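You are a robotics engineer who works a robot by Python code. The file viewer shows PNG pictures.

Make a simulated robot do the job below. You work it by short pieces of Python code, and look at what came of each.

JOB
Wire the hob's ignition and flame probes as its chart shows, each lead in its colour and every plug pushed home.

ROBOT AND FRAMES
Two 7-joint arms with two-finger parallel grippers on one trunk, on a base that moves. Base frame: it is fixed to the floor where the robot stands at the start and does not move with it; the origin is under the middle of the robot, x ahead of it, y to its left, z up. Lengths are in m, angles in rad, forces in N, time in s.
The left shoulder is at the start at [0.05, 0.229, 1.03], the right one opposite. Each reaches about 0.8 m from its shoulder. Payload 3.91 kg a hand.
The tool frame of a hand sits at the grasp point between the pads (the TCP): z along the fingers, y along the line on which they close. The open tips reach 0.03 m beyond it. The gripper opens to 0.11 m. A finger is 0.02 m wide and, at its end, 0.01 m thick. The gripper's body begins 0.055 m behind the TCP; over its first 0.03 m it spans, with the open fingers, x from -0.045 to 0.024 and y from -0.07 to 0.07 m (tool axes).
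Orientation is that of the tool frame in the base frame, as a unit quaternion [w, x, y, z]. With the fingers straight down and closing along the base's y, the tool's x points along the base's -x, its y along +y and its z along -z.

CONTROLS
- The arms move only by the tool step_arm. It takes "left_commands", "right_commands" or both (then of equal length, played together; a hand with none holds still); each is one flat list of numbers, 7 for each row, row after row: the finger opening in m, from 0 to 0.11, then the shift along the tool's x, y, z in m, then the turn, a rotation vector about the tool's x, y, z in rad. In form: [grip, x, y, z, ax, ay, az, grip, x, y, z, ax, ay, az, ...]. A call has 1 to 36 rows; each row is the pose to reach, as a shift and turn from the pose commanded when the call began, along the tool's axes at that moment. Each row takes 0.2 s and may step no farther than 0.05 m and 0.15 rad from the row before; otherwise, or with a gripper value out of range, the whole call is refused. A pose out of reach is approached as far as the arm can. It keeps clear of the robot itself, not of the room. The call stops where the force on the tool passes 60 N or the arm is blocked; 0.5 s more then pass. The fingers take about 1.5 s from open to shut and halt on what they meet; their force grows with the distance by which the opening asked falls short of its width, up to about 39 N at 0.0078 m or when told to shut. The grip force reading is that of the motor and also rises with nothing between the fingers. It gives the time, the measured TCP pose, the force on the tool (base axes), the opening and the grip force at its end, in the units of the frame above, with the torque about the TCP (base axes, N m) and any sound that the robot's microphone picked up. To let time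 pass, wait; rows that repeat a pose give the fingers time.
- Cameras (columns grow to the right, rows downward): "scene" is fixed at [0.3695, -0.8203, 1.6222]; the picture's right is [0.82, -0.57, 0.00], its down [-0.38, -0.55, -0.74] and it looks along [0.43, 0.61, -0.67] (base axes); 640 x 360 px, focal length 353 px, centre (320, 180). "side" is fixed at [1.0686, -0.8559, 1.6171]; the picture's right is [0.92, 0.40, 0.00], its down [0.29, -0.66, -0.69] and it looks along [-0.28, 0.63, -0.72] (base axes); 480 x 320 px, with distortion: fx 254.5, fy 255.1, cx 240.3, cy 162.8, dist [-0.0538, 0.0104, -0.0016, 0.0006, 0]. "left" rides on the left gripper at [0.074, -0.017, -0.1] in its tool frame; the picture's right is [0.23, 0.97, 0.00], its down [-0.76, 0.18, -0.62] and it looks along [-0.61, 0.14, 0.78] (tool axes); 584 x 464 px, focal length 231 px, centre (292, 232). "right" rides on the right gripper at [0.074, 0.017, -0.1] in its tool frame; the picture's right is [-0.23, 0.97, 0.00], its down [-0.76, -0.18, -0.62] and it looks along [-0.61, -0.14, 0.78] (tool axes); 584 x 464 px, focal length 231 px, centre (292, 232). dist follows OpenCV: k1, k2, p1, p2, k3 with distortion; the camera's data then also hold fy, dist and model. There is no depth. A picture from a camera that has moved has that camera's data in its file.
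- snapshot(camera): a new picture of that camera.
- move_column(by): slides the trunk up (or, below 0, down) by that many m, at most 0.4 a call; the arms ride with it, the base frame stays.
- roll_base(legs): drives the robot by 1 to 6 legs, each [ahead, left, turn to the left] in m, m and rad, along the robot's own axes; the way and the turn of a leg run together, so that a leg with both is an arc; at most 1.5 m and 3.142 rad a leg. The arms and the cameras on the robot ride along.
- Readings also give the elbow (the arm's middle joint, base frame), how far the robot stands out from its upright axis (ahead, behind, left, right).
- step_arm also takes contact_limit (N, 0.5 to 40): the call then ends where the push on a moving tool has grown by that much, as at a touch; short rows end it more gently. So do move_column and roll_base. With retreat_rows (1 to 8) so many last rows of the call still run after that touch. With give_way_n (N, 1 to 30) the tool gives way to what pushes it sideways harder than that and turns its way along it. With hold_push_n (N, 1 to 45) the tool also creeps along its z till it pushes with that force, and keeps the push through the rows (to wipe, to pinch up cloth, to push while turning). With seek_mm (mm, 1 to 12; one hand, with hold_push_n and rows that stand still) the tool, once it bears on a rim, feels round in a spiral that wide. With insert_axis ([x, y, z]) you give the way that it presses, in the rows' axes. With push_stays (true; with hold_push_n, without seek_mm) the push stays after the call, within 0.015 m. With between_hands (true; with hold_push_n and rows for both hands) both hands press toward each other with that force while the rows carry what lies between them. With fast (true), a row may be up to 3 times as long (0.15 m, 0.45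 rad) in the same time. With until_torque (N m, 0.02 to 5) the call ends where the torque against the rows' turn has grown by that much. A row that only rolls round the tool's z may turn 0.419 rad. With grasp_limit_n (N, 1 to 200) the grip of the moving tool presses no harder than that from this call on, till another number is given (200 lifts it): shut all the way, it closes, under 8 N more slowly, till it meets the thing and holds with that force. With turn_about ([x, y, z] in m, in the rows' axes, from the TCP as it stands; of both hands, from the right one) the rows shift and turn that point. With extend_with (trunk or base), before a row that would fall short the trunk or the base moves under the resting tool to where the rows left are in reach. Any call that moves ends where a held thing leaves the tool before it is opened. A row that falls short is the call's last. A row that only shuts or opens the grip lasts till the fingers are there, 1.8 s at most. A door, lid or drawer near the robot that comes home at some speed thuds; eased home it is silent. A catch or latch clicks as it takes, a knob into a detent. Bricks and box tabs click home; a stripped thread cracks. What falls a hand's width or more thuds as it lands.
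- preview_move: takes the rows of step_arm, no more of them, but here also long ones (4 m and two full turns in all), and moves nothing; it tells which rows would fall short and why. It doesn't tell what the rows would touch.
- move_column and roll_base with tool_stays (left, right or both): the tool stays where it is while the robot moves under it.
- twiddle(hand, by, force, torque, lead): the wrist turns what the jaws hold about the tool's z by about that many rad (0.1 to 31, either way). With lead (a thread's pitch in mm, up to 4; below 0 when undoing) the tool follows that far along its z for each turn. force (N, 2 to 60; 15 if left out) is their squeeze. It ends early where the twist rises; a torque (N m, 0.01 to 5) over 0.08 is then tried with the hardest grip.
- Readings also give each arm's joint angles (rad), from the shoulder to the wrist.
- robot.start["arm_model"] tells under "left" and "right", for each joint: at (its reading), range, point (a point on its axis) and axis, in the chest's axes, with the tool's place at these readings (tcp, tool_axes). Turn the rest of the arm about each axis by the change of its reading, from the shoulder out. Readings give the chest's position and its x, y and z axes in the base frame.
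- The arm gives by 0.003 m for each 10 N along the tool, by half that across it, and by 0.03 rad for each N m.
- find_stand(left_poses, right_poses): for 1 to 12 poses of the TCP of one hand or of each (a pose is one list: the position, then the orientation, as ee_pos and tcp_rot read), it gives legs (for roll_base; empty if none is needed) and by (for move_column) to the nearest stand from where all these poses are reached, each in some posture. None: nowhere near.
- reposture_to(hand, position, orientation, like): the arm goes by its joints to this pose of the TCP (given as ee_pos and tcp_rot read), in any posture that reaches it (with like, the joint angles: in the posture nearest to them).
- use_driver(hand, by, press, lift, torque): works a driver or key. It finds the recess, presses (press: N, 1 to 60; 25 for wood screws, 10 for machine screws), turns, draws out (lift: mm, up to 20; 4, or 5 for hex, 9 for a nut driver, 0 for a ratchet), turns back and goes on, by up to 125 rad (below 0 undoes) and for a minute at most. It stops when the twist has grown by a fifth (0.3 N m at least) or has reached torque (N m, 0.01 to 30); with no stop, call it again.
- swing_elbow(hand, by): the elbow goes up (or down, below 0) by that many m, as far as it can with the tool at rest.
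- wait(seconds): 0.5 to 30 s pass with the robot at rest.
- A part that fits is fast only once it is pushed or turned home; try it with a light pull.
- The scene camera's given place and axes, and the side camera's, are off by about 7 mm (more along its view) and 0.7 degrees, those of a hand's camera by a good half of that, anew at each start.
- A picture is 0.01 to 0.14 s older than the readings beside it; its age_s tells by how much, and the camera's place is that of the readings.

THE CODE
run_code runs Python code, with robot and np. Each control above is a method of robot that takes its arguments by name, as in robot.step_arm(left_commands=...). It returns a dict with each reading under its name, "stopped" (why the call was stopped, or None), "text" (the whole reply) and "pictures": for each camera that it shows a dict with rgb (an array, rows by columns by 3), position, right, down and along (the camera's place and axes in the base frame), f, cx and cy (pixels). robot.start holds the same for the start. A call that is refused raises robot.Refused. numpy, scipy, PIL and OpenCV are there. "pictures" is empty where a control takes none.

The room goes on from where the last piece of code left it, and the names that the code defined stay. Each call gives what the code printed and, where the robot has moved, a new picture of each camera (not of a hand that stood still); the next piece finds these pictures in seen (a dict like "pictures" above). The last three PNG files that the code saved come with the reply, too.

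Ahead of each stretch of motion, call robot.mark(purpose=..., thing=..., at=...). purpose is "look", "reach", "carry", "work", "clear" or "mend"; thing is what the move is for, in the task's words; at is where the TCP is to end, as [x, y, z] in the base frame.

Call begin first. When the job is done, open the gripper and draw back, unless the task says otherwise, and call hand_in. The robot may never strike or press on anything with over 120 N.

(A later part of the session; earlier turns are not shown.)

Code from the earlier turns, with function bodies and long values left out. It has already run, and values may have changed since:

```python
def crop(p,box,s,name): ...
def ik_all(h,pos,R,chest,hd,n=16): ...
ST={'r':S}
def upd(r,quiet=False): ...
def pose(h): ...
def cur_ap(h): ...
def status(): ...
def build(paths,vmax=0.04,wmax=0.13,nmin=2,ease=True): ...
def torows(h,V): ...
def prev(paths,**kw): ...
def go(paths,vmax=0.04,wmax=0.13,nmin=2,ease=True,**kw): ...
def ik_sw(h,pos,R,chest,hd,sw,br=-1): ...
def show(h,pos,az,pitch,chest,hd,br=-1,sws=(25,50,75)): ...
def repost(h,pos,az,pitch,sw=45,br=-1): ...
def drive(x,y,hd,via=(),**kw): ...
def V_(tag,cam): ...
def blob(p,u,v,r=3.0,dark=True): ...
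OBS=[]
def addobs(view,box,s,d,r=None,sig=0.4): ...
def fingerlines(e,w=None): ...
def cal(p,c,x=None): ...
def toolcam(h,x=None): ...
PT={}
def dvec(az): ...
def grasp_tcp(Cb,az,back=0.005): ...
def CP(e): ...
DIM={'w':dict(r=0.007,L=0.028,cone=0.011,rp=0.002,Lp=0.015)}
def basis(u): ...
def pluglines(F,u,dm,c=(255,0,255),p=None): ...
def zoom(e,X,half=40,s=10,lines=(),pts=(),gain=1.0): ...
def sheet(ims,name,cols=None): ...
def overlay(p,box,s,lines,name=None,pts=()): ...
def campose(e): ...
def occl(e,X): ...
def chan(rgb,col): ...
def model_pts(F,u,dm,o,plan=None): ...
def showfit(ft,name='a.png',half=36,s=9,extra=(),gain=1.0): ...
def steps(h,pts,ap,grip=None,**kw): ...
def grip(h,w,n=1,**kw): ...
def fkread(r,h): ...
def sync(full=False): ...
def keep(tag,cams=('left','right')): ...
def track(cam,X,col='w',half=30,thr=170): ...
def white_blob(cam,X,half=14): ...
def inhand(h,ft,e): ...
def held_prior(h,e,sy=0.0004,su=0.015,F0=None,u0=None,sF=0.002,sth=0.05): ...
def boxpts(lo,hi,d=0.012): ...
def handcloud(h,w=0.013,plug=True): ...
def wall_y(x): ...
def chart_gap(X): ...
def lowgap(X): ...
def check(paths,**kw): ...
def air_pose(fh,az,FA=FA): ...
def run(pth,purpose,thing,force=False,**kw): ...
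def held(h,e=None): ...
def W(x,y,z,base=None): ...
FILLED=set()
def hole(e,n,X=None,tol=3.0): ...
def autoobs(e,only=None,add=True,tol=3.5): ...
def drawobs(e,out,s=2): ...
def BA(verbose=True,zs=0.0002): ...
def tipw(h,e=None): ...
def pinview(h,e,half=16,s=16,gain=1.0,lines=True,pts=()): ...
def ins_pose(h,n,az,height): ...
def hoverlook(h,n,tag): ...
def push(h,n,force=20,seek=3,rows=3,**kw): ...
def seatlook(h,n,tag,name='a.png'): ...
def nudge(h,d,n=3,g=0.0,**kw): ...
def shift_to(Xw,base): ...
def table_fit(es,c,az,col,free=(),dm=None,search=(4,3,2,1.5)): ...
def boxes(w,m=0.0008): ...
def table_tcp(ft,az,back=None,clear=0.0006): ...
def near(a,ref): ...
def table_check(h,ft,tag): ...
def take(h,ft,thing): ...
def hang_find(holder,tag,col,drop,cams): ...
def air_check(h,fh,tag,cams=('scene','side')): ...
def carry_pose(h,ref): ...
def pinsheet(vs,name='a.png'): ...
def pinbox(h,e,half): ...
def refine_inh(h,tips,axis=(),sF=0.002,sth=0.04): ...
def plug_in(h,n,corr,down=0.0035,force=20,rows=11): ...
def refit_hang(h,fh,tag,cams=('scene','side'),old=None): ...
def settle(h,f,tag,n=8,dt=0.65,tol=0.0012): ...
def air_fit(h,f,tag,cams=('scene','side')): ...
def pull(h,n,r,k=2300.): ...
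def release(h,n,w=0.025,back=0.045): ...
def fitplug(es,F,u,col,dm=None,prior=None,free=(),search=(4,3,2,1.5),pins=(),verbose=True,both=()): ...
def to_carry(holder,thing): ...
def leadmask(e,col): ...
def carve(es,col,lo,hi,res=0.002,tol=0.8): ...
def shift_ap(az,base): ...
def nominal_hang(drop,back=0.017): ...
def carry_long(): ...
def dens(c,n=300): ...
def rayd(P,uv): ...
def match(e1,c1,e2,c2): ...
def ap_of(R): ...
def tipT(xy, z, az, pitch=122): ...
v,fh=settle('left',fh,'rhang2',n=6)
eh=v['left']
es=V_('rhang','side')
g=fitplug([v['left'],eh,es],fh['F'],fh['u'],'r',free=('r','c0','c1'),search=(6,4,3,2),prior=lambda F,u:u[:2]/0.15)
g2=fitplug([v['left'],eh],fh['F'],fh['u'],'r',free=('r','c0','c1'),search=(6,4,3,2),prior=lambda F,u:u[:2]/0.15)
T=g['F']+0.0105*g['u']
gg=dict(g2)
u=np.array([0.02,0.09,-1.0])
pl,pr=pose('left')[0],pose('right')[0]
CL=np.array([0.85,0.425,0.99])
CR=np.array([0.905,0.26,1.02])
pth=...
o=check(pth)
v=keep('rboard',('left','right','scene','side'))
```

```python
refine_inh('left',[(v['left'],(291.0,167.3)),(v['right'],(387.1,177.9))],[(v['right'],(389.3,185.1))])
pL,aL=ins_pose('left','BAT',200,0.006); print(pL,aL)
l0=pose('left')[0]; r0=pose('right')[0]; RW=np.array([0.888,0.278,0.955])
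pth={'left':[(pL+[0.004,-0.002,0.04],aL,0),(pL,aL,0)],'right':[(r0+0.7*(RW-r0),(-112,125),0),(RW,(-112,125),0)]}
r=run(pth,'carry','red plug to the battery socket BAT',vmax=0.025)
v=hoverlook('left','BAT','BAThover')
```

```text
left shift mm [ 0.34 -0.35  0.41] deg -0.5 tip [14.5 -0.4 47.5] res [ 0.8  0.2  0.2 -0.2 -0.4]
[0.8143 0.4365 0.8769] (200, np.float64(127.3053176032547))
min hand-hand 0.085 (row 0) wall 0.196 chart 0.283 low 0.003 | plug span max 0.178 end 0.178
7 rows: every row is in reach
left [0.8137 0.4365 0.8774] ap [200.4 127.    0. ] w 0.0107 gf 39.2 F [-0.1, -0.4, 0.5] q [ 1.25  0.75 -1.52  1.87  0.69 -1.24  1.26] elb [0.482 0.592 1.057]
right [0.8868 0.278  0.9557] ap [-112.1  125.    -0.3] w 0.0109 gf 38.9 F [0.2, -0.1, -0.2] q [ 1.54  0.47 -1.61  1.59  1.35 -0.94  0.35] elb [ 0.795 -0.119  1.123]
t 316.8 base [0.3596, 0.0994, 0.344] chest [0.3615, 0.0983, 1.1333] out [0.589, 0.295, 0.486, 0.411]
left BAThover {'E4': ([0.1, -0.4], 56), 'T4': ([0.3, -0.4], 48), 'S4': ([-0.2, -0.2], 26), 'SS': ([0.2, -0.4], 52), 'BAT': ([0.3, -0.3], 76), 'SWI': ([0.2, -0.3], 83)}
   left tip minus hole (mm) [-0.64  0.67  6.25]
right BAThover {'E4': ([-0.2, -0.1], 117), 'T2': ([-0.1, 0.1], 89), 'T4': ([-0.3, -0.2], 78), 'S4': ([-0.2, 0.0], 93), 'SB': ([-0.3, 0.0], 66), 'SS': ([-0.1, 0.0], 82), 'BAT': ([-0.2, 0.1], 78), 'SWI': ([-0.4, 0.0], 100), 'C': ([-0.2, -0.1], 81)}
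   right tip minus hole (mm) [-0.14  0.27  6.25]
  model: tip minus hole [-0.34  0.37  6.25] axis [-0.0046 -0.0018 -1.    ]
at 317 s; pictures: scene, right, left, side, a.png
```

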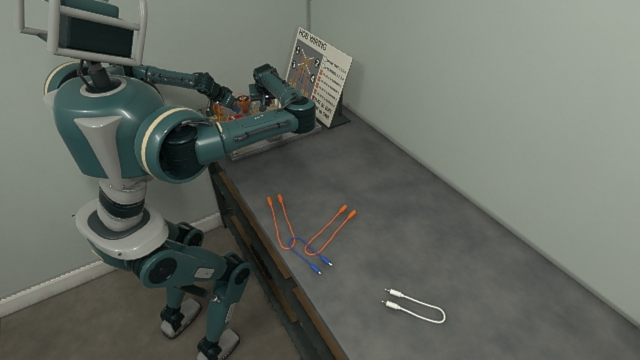

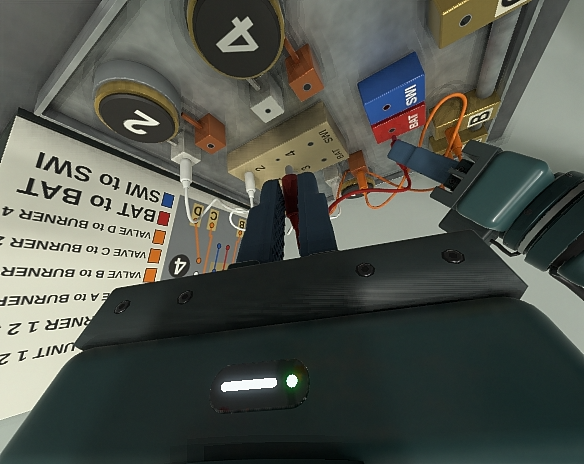

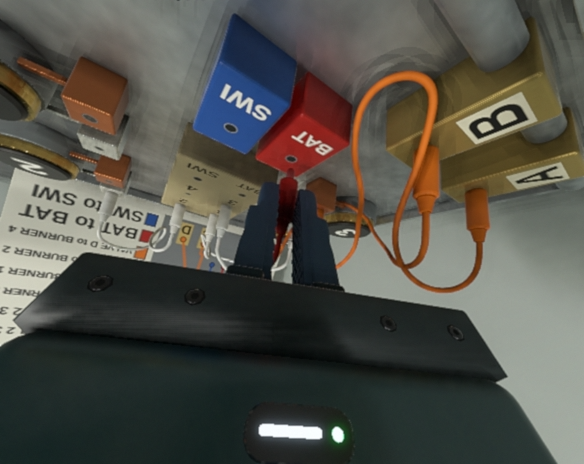

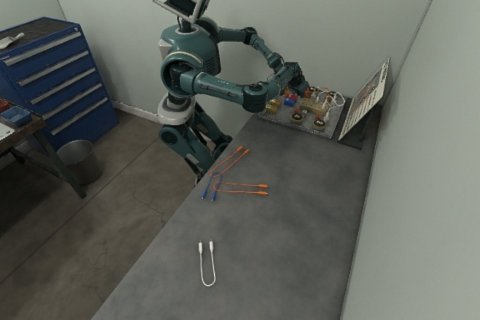

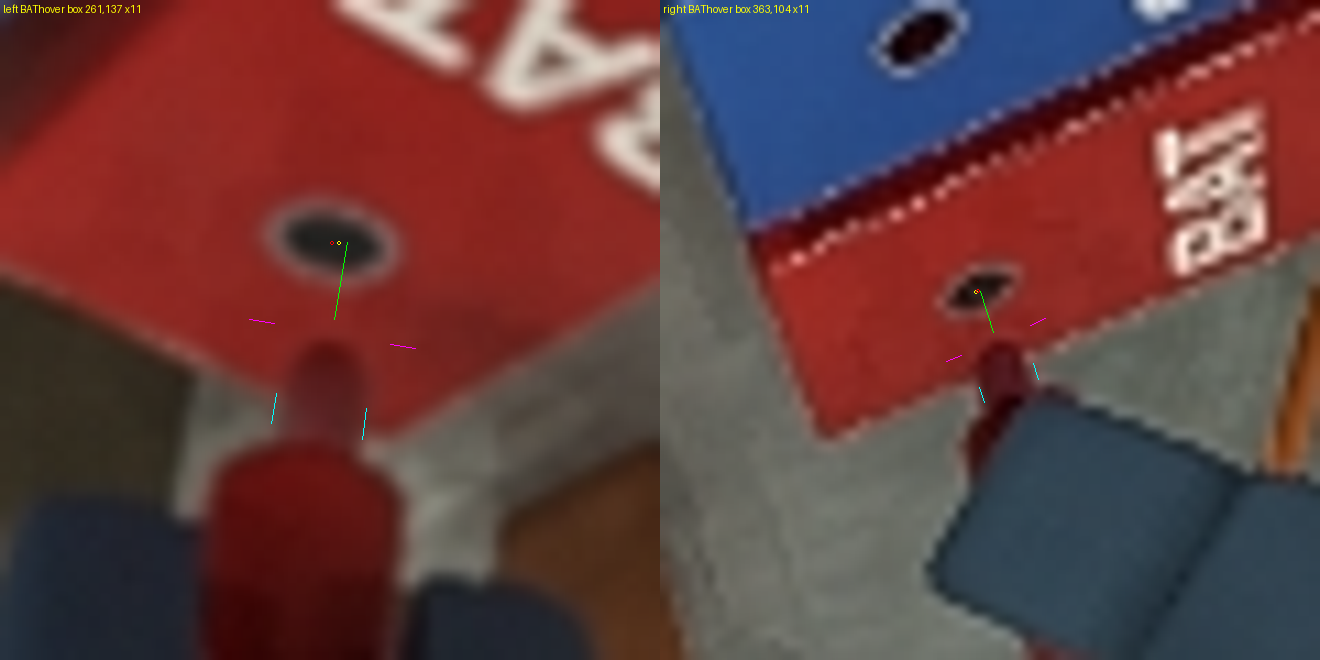

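```python
ok=plug_in('left','BAT',[0.45,-0.6],down=0.0035); print(ok)
if ok: FILLED.add('BAT')
v=seatlook('left','BAT','BATin')
```

```text
time: 320.0
left_ee_pos: [0.8136, 0.4348, 0.8607]
left_contact_force: [-5.6, 0.5, 18.8]
left_mean force: [-4.39, -0.26, 13.36]
left_ft_torque: [0.08, 0.02, 0.03]
left_gripper_width: 0.0107
left_grip_force: 39.0
left joints allow a turn about the tool's z of: [4.887, -2.793]
heard: snap
stops so far: 1
face minus socket (mm) [-0.45 -0.93  0.28]
nudge [0, 0, 0.009478260869565217] F [-0.6, -1.9, 2.8] mean None pos [0.8141, 0.4351, 0.8609] []
nudge [0, 0, 0.0025217391304347826] F [-3.2, -0.8, 0.2] mean [-2.1, -0.53, 0.73] pos [0.8147, 0.4366, 0.8608] []
nudge [0, 0, 0.001391304347826087] F [-0.6, -2.5, -4.7] mean [-1.45, -1.8, -4.33] pos [0.8148, 0.4368, 0.8609] []
pull -4.7 rise 0.0002 HOLDS
True
at 322 s; pictures: scene, left, side, a.png
```

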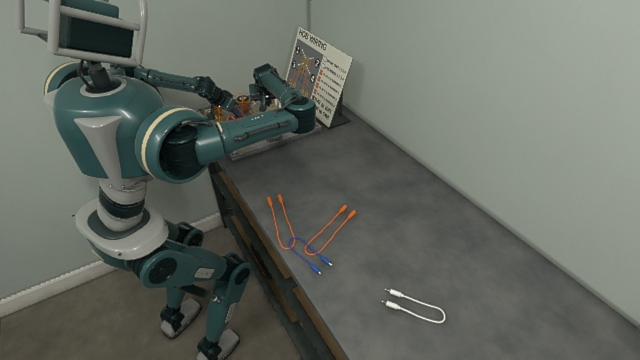

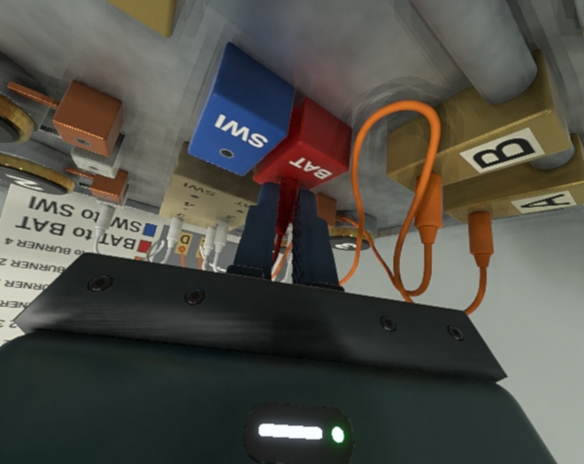

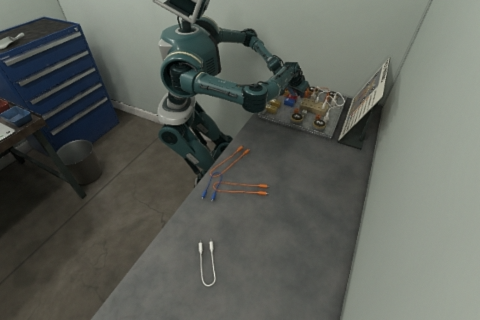

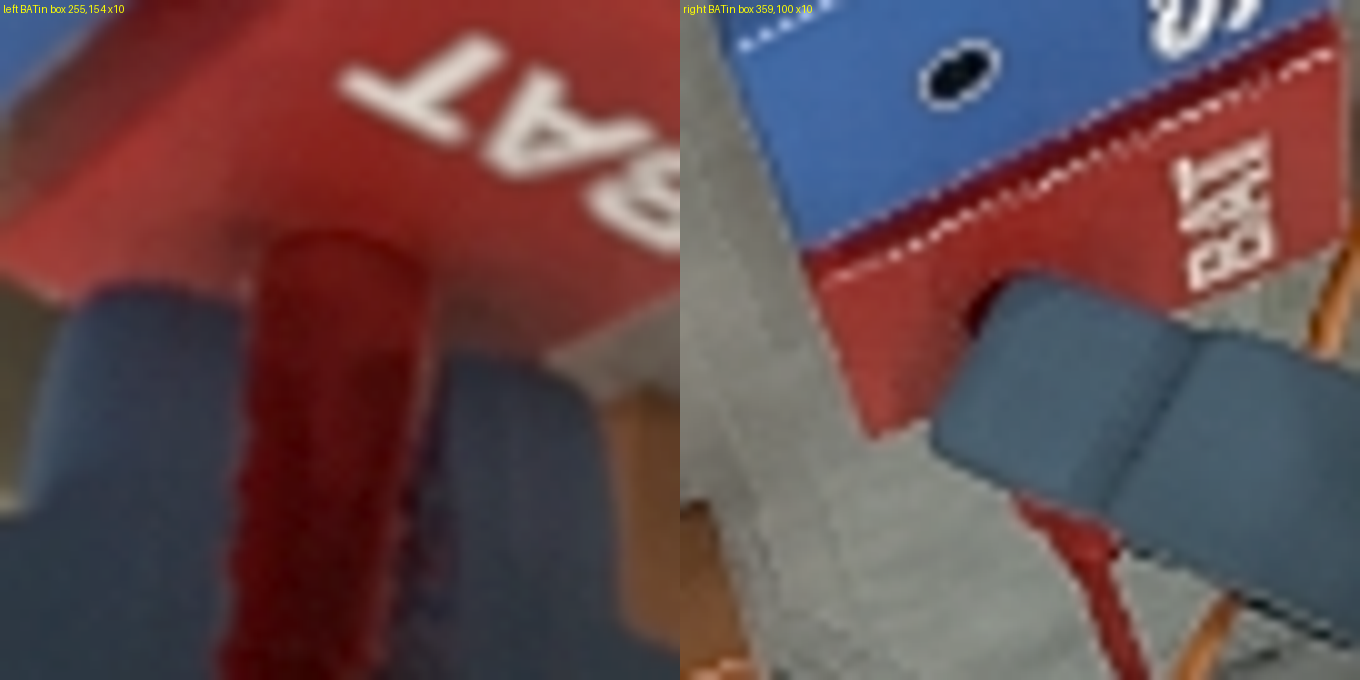

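```python
refine_inh('right',[(V_('rboard','right'),(269+(1196-960)/12,151+178/12))])
b=release('left','BAT')
aL=cur_ap('left'); r0=pose('right')[0]
pR,aR=ins_pose('right','SB',-112,0.006); print(pR,aR)
LW=np.array([0.785,0.425,1.035])
pth={'left':[(b,aL[:2],0.025),(np.array([0.787,0.427,0.99]),(199,119),0.027),(LW,(197,114),0.027),(None,None,None),(None,None,None)],
     'right':[(r0+[0.003,0.005,0.002],None,0),(np.array([0.905,0.335,0.965]),(-112,125),0),(np.array([0.917,0.425,0.955]),aR,0),(pR+[0.001,0.008,0.035],aR,0),(pR,aR,0)]}
o=check(pth,vmax=0.028); prev(pth,vmax=0.028)
show('left',LW,197,114,ST['r']['chest position'],19.7,sws=(50,75,90))
```

```text
right shift mm [-0.17  0.11  0.46] deg -0.1 tip [ 8.2  0.1 49.8] res [-0.2  0.1]
opened 0.0248 [0.0, -1.0, -0.2]
[0.9094 0.4174 0.8758] (-112, np.float64(124.8658241146392))
min hand-hand 0.023 (row 10) wall 0.199 chart 0.239 low 0.002 | plug span max 0.192 end 0.192
14 rows: every row is in reach
left [0.785 0.425 1.035] 197 114 L=0.394 sw 50 err 0.000 [ 1.11  0.52 -0.71  1.87  0.91 -1.99  0.83] [0.52 0.55 1.02]
left [0.785 0.425 1.035] 197 114 L=0.394 sw 75 err 0.000 [ 1.46  0.72 -1.18  1.87  1.21 -1.68  1.01] [0.5  0.59 1.11]
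left [0.785 0.425 1.035] 197 114 L=0.394 sw 90 err 0.000 [ 1.73  0.77 -1.53  1.87  1.36 -1.48  1.07] [0.48 0.6  1.17]
at 323 s; pictures: scene, left, side
```

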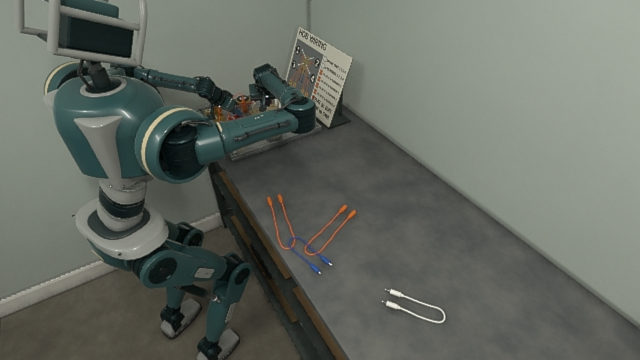

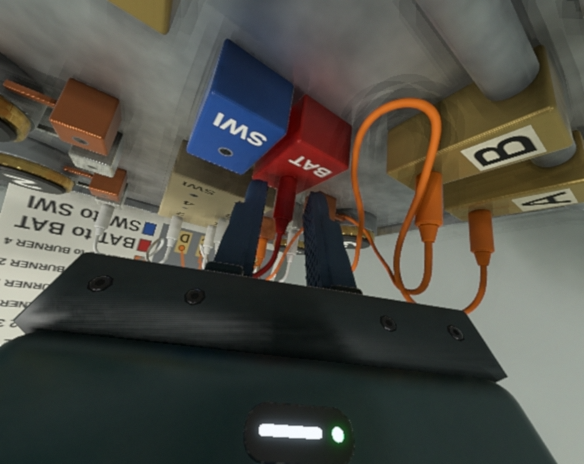

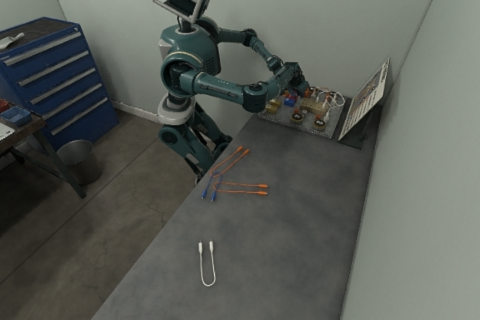

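```python
LW=np.array([0.765,0.405,1.075])
pth={'left':[(b,aL[:2],0.025),(np.array([0.775,0.418,1.0]),(198,118),0.027),(LW,(195,110),0.027),(None,None,None),(None,None,None)],
     'right':[(r0+[0.003,0.005,0.002],None,0),(np.array([0.905,0.33,0.965]),(-112,125),0),(np.array([0.919,0.42,0.95]),aR,0),(pR+[0.002,0.008,0.035],aR,0),(pR,aR,0)]}
o=check(pth,vmax=0.028)
show('left',LW,195,110,ST['r']['chest position'],19.7,sws=(50,75,90))
if o[:,0].min()>0.04:
    r=run({'right':pth['right'],'left':pth['left']},'carry','red plug to the spark unit socket BAT',vmax=0.028)
    v=hoverlook('right','SB','SBhover')
```

```text
min hand-hand 0.040 (row 11) wall 0.199 chart 0.239 low 0.002 | plug span max 0.237 end 0.237
left [0.765 0.405 1.075] 195 110 L=0.394 sw 50 err 0.010 [ 1.3   0.56 -0.83  1.88  1.16 -2.01  0.94] [0.54 0.54 1.05]
left [0.765 0.405 1.075] 195 110 L=0.394 sw 75 err 0.000 [ 1.56  0.69 -1.16  1.87  1.37 -1.79  1.03] [0.51 0.59 1.14]
left [0.765 0.405 1.075] 195 110 L=0.394 sw 90 err 0.000 [ 1.83  0.74 -1.49  1.87  1.52 -1.58  1.05] [0.49 0.59 1.2 ]
min hand-hand 0.040 (row 11) wall 0.199 chart 0.239 low 0.002 | plug span max 0.237 end 0.237
14 rows: every row is in reach
left [0.7637 0.4043 1.0733] ap [194.8 110.    0. ] w 0.0269 gf 0.0 F [0.1, 0.4, 0.3] q [ 1.61  0.7  -1.23  1.88  1.4  -1.74  1.04] elb [0.503 0.592 1.149]
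right [0.9096 0.4176 0.8762] ap [-112.1  124.8    0.2] w 0.0109 gf 38.7 F [0.4, -0.1, 0.1] q [ 1.39 -0.08 -1.61  0.82  1.4  -0.82  0.09] elb [0.754 0.043 1.077]
t 326.1 base [0.3596, 0.0994, 0.344] chest [0.3605, 0.0981, 1.1343] out [0.658, 0.295, 0.482, 0.295]
right SBhover {'S4': ([-0.2, -0.2], 127), 'SB': ([-0.3, -0.1], 88), 'SS': ([-0.3, -0.2], 119), 'SWI': ([-0.6, 0.0], 87)}
   right tip minus hole (mm) [ 0.49 -0.36  6.15]
left SBhover {'E4': ([-0.7, 0.1], 82), 'T2': ([-1.9, -1.4], 20), 'T4': ([-0.6, 0.0], 55), 'SWI': ([-0.7, 0.1], 65), 'C': ([-0.5, 0.0], 72)}
  model: tip minus hole [ 0.19 -0.46  6.15] axis [ 0.0024 -0.0019 -1.    ]
at 326 s; pictures: scene, right, left, side, a.png
```

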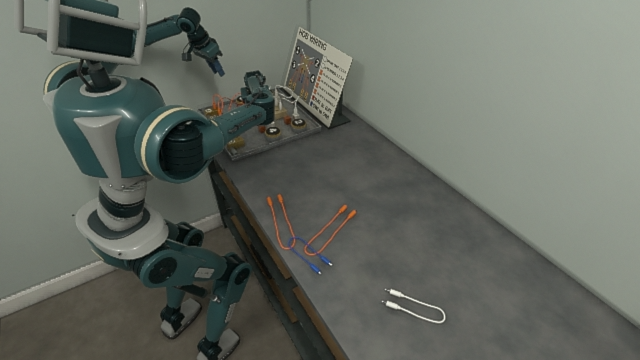

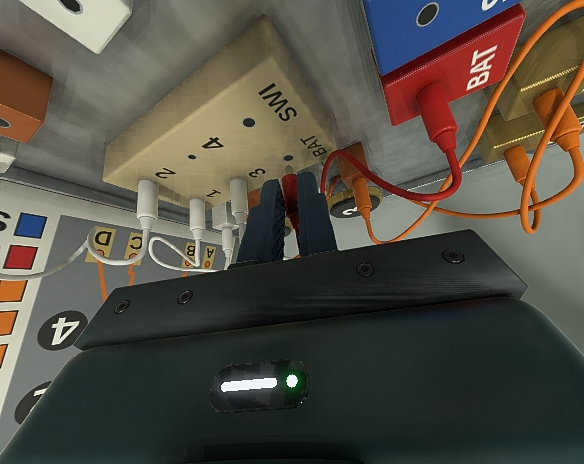

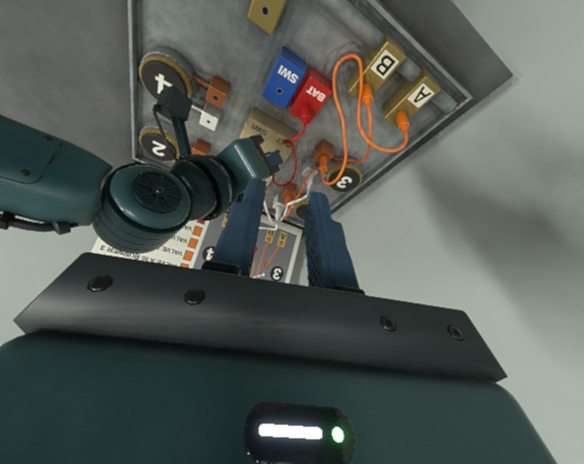

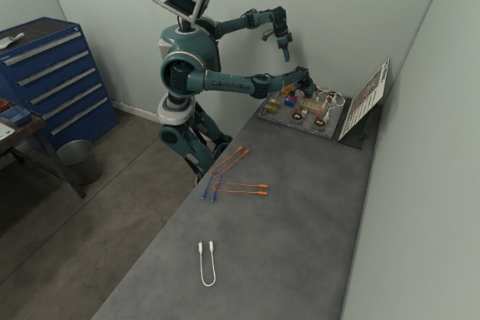

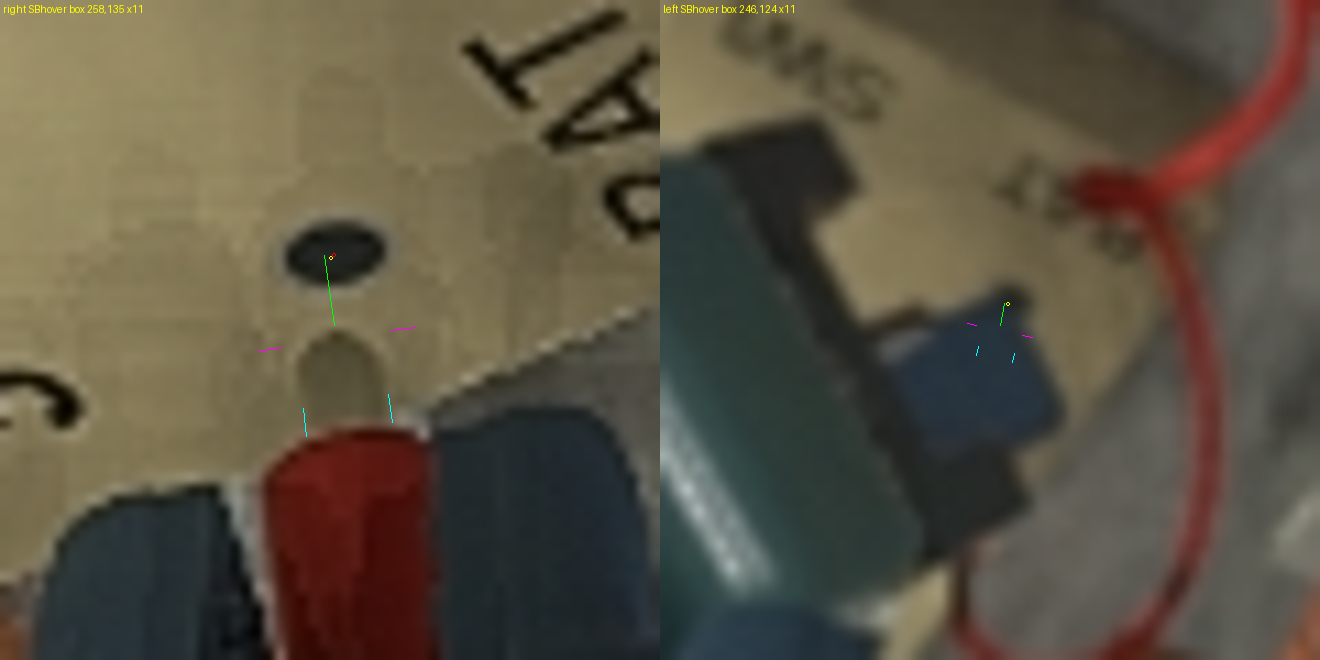

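```python
OBS[:]=[o for o in OBS if not (o[0]['tag']=='SBhover' and o[0]['cam']=='left' and o[1]=='T2')]
ok=plug_in('right','SB',[-0.45,0.3],down=0.0035); print(ok)
if ok: FILLED.add('SB')
v=seatlook('right','SB','SBin')
```

```text
time: 329.2
right_ee_pos: [0.9086, 0.4178, 0.8587]
right_contact_force: [-2.8, -5.4, 19.7]
right_mean force: [-2.21, -3.74, 13.17]
right_ft_torque: [0.24, -0.07, 0.02]
right_gripper_width: 0.0109
right_grip_force: 38.9
right joints allow a turn about the tool's z of: [2.967, -2.967]
heard: snap
stops so far: 1
face minus socket (mm) [-0.27  1.14  0.13]
nudge [0, 0, 0.009869565217391305] F [-0.4, -0.9, 4.4] mean None pos [0.9089, 0.4182, 0.859] []
nudge [0, 0, 0.0032173913043478265] F [0.3, 0.0, -0.6] mean [-0.42, 0.58, -0.41] pos [0.9083, 0.4185, 0.8596] []
nudge [0, 0, 0.0010434782608695651] F [1.6, 4.1, -4.3] mean [0.34, 3.61, -3.67] pos [0.9083, 0.4185, 0.8596] []
pull -4.3 rise 0.0009 HOLDS
True
at 331 s; pictures: scene, right, side, a.png
```

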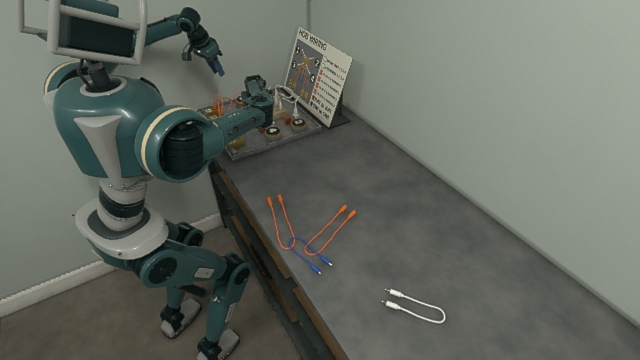

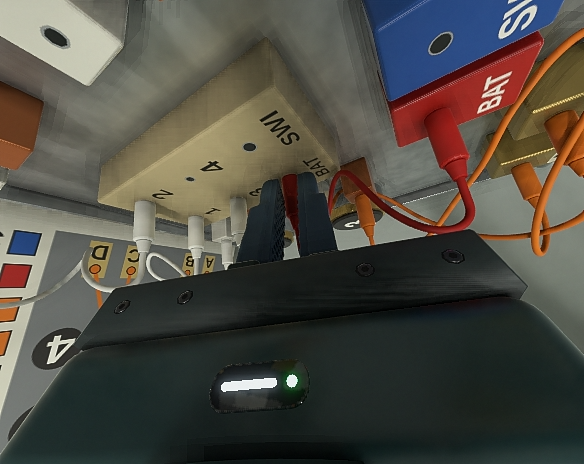

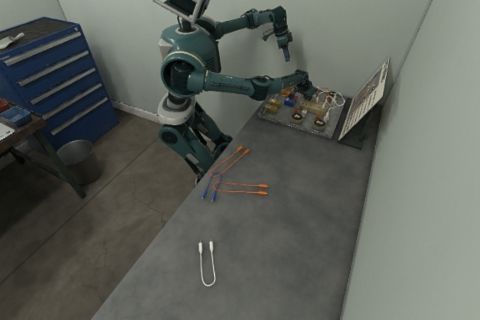

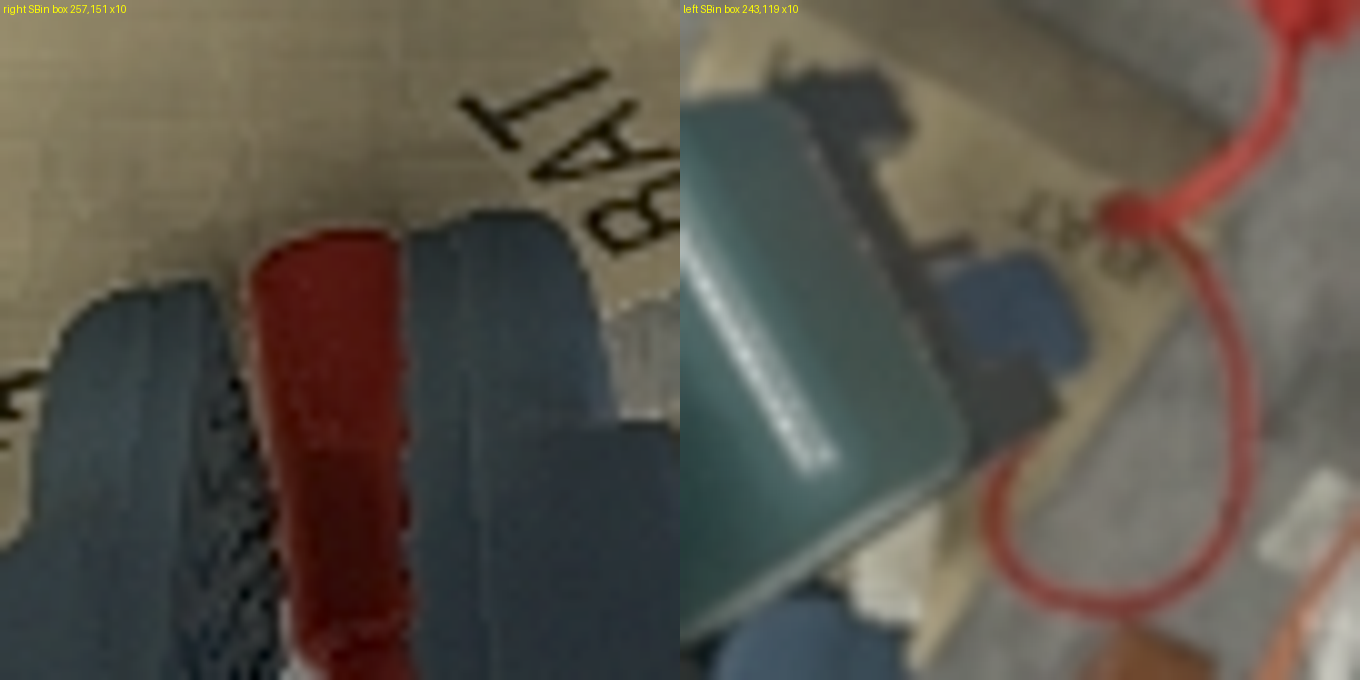

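```python
B=(0.29,-0.26,14); azb=280
pre=grasp_tcp([*PT['ba'][:2],0.786],azb)+[0,0,0.17]-0.04*dvec(azb)
pl=shift_to(pre,B); al=shift_ap(azb,B); hd=np.degrees(ST['r']['robot x, y, heading'][2])
RW=W(0.43,-0.34,1.0); print(pl,al,RW)
b=release('right','SB',back=0.05); aR=cur_ap('right'); l0=pose('left')[0]
pth={'right':[(b,aR[:2],0.025),(b+[-0.004,-0.04,0.05],(-112,124),0.027),(np.array([0.885,0.16,1.0]),(-113,124),0.03),(np.array([0.872,0.0,1.0]),(-114,123),0.033),(RW,(-135+hd,123),0.033)],
     'left':[(None,None,None),(l0+[0,-0.003,0],(197,108),0.027),(l0+[0.012,-0.07,-0.01],(222,88),0.027),(l0+0.68*(pl-l0)+[0.01,0,0.01],(258,58),0.027),(pl,(al,35),0.027)]}
o=check(pth); prev(pth)
show('left',pl,al,35,ST['r']['chest position'],hd); show('right',RW,-135+hd,123,ST['r']['chest position'],hd)
show('left',grasp_tcp([*PT['ba'][:2],0.786],azb),azb,35,(B[0],B[1],1.13),B[2])
```

```text
[0.7847 0.1167 0.9754] 285.7097481525003 [ 0.8791 -0.0757  1.    ]
opened 0.0247 [-0.2, -0.6, 0.6]
min hand-hand 0.050 (row 0) wall 0.221 chart 0.235 low 0.014 | plug span max 0.239 end 0.209
22 rows: every row is in reach
left [0.7847 0.1167 0.9754] 285.7097481525003 35 L=0.418 sw 25 err 0.000 [ 0.7   0.01 -0.69  1.77  1.13 -1.45  2.61] [0.54 0.39 0.91]
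left [0.7847 0.1167 0.9754] 285.7097481525003 35 L=0.418 sw 50 err 0.000 [ 0.95  0.24 -1.    1.77  1.38 -1.12  2.72] [0.55 0.47 0.97]
left [0.7847 0.1167 0.9754] 285.7097481525003 35 L=0.418 sw 75 err 0.000 [ 1.28  0.36 -1.38  1.77  1.63 -0.78  2.75] [0.57 0.51 1.05]
right [ 0.8791 -0.0757  1.    ] -115.29025184749969 123 L=0.355 sw 25 err 0.001 [ 0.43  0.67  0.26  2.03  1.19 -2.01 -0.39] [ 0.67 -0.24  0.92]
right [ 0.8791 -0.0757  1.    ] -115.29025184749969 123 L=0.355 sw 50 err 0.000 [ 0.34  1.02  0.1   2.03  1.44 -1.65 -0.29] [ 0.64 -0.33  0.99]
right [ 0.8791 -0.0757  1.    ] -115.29025184749969 123 L=0.355 sw 75 err 0.000 [ 0.37  1.38 -0.17  2.03  1.66 -1.28 -0.28] [ 0.63 -0.37  1.08]
left [ 0.7217 -0.3245  0.8054] 280 35 L=0.487 sw 25 err 0.000 [ 0.53 -0.01 -0.86  1.43  1.09 -1.1   2.28] [ 0.45 -0.    0.87]
left [ 0.7217 -0.3245  0.8054] 280 35 L=0.487 sw 50 err 0.000 [ 0.77  0.14 -1.21  1.43  1.35 -0.82  2.4 ] [0.49 0.05 0.91]
left [ 0.7217 -0.3245  0.8054] 280 35 L=0.487 sw 75 err 0.000 [ 1.05  0.18 -1.59  1.43  1.65 -0.54  2.43] [0.53 0.08 0.98]
at 332 s; pictures: scene, right, side
```

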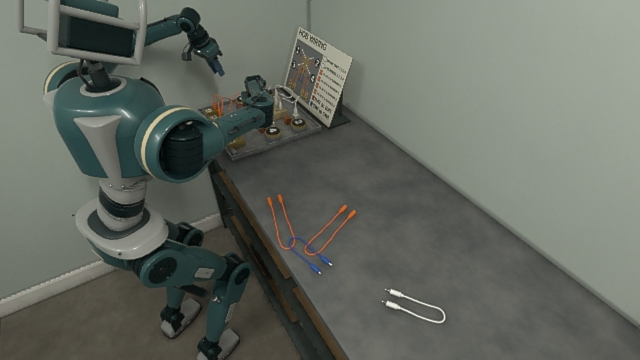

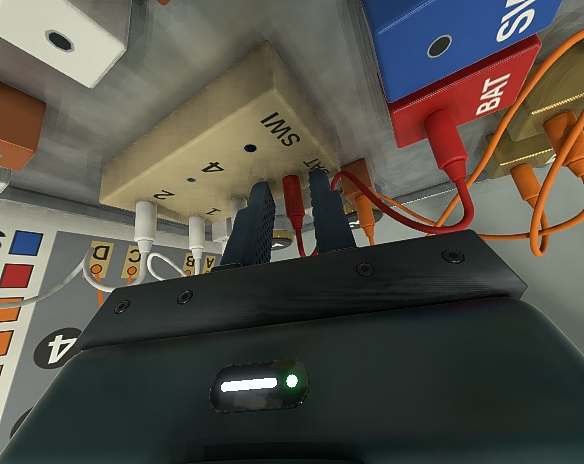

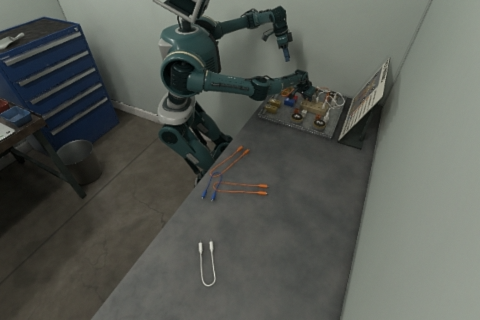

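```python
r=run({'left':pth['left'],'right':pth['right']},'reach','blue lead')
v=keep('Rdone',('left','right','scene','side'))
if r is not None and not r['stopped']:
    robot.mark(purpose='reach',thing='blue lead',at=list(map(float,pre)))
    r=drive(*B); print(r['stopped']); sync(); status()
    v=keep('bpre',('left','right','scene','side'))
    ft=table_fit([v['left']],PT['ba'],-80,'b',search=(6,4,3,2,1.5)); ims=showfit(ft,None,40,8)
    sheet(ims+[zoom(v['side'],np.array([0.71,-0.27,0.785]),32,10)],'a.png')
    crop(v['scene']['p'],(190,60,350,170),7,'b.png')
```

```text
min hand-hand 0.050 (row 0) wall 0.221 chart 0.235 low 0.014 | plug span max 0.239 end 0.209
22 rows: every row is in reach
left [0.784  0.1174 0.9752] ap [285.9  35.   -0. ] w 0.0269 gf 0.0 F [-0.7, 0.2, 0.0] q [ 1.34  0.36 -1.46  1.76  1.69 -0.72  2.74] elb [0.571 0.514 1.067]
right [ 0.8813 -0.0752  0.9996] ap [-115.1  122.8    0. ] w 0.0329 gf 0.0 F [0.1, -0.3, 0.2] q [ 1.52  1.52 -1.43  2.01  1.78 -1.11 -0.32] elb [ 0.622 -0.378  1.132]
t 337.0 base [0.3596, 0.0994, 0.344] chest [0.3616, 0.0979, 1.1324] out [0.468, 0.295, 0.376, 0.598]
drove [[-0.171, -0.324, -0.1]] -> [0.2911, -0.2649, 0.25] in 3.5 s
None
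left [ 0.7167 -0.2855  0.9752] ap [280.2  35.   -0.1] w 0.0269 gf 0.0 F [0.2, 0.5, 0.0] q [ 1.34  0.36 -1.46  1.76  1.69 -0.72  2.74] elb [0.542 0.129 1.068]
right [ 0.7952 -0.4855  1.0006] ap [-120.6  122.7    0. ] w 0.0329 gf 0.0 F [0.0, -0.2, 0.6] q [ 1.52  1.52 -1.43  2.01  1.78 -1.11 -0.32] elb [ 0.511 -0.765  1.134]
t 340.5 base [0.2911, -0.2649, 0.25] chest [0.294, -0.2632, 1.1335] out [0.468, 0.295, 0.376, 0.597]
fit F [ 0.7277 -0.3615  0.7863] u [ 0.1978 -0.9802  0.0021] n [42] rms 0.25 sd mm [0.22 0.27 0.42] deg [0.7 0.6] {}
az -78.5894872008907
at 341 s; pictures: scene, right, left, side, a.png, b.png
```

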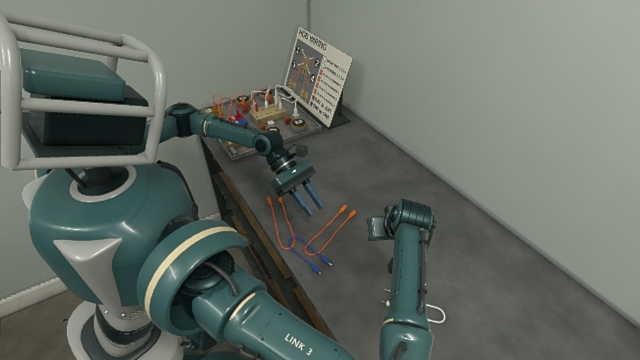

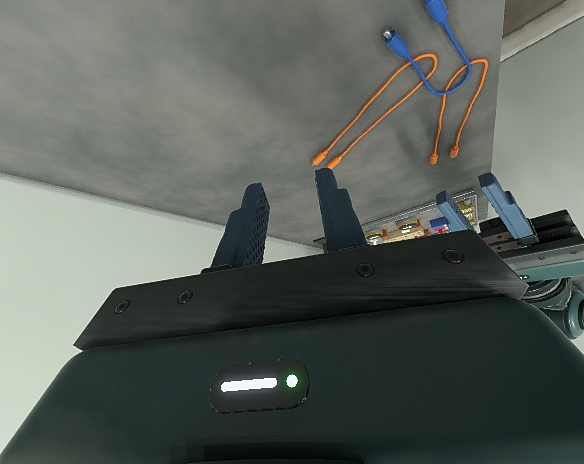

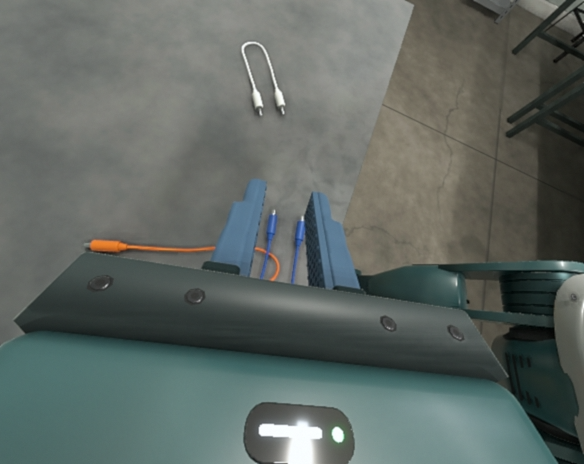

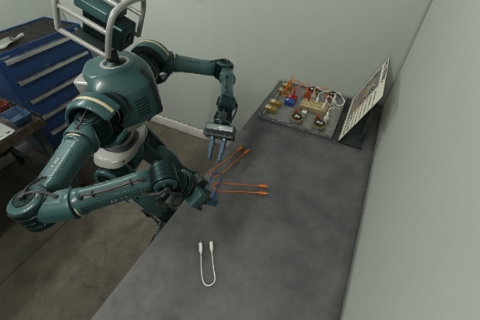

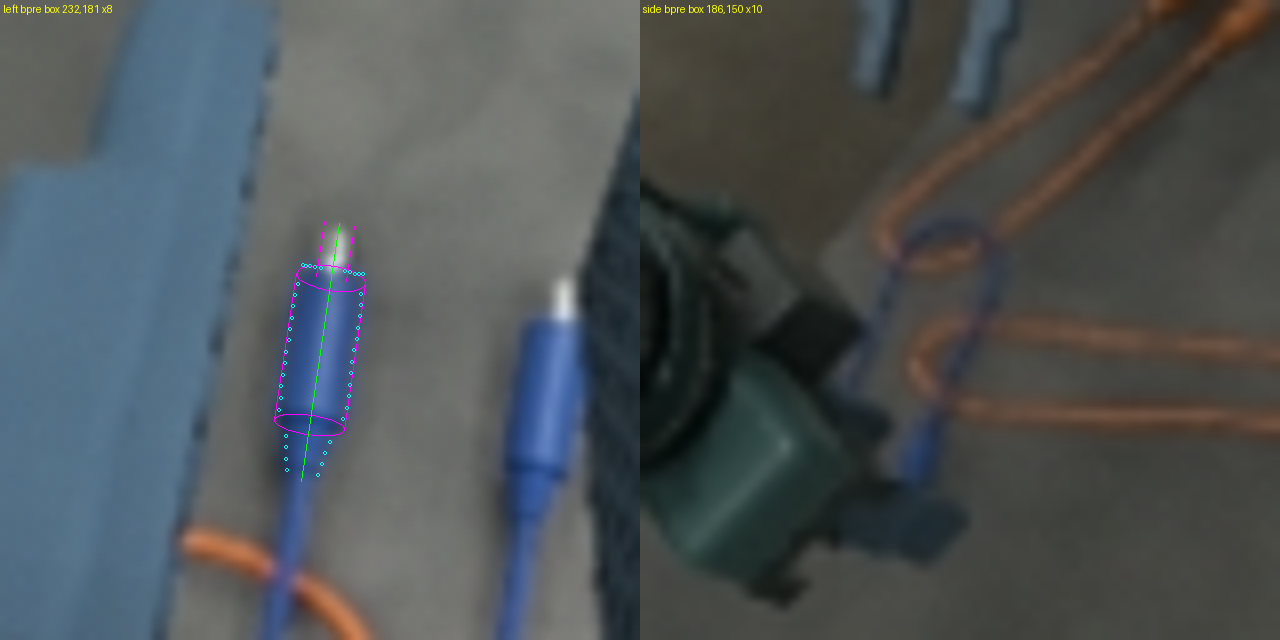

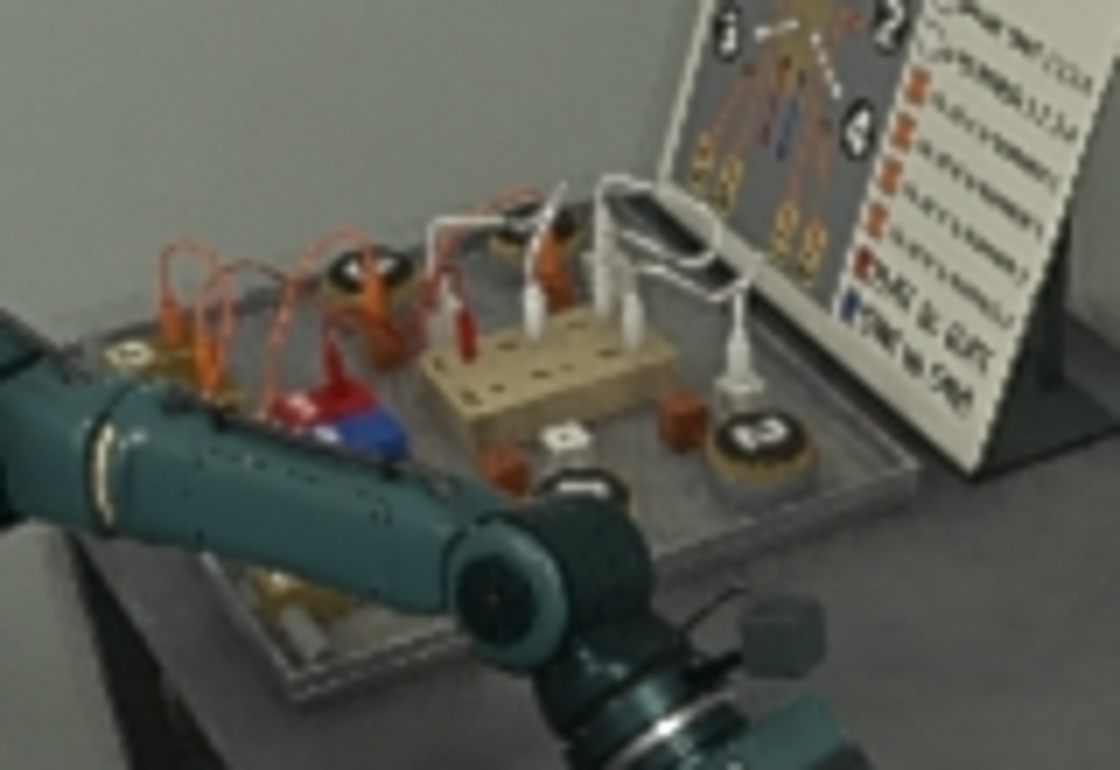

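```python
ft=table_fit([v['left'],v['right']],ft['F']-0.0135*ft['u'],ft['az'],'b',search=(4,3,2,1.5))
crop(v['right']['p'],(370,0,510,110),8,'b.png')
azb=near(ft['az'],280); tgt=table_tcp(ft,azb,back=0.0185,clear=0.0012); print(tgt,azb)
r=run({'left':[(tgt+[0,0,0.04]-0.004*dvec(azb),(azb,35),0.027),(tgt,(azb,35),0.027)]},'reach','blue lead, first plug',vmax=0.03)
v,f2=table_check('left',ft,'bdown')
```

```text
fit F [ 0.728  -0.3605  0.7857] u [ 0.1891 -0.9396 -0.2855] n [42, 31] rms 1.19 sd mm [0.17 0.23 0.26] deg [0.4 1.5] {}
az -78.62096041757138
[ 0.721  -0.326   0.8069] 281.3790395824286
min hand-hand 0.138 (row 1) wall 0.764 chart 9.000 low 0.000 | plug span max 0.272 end 0.272
8 rows: every row is in reach
left [ 0.7208 -0.3264  0.8063] ap [281.1  34.8  -0.1] w 0.0269 gf 0.0 F [0.2, 0.6, 0.3] q [ 1.04  0.2  -1.59  1.46  1.59 -0.52  2.49] elb [0.531 0.074 0.974]
right [ 0.7957 -0.4857  1.0009] ap [-120.7  122.7    0.1] w 0.0329 gf 0.0 F [-0.6, 0.4, -0.7] q [ 1.52  1.52 -1.43  2.01  1.78 -1.11 -0.32] elb [ 0.512 -0.764  1.134]
t 342.5 base [0.291, -0.2651, 0.25] chest [0.2939, -0.2637, 1.1334] out [0.467, 0.295, 0.326, 0.598]
fit F [ 0.7275 -0.3631  0.7827] u [ 0.1928 -0.9812  0.0015] n [42] rms 0.47 sd mm [0.09 0.6  1.06] deg [0.2 0.6] {}
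az -78.88369435201344
left in hand F [ 1.8267  0.2557 44.7384] u [ 0.5735 -0.0003  0.8192] theta 35.0 tip [ 7.8486  0.2526 53.34  ]
s 37.7 t -24.2 corner z 0.7814693762382812
at 343 s; pictures: scene, left, side, b.png, a.png
```

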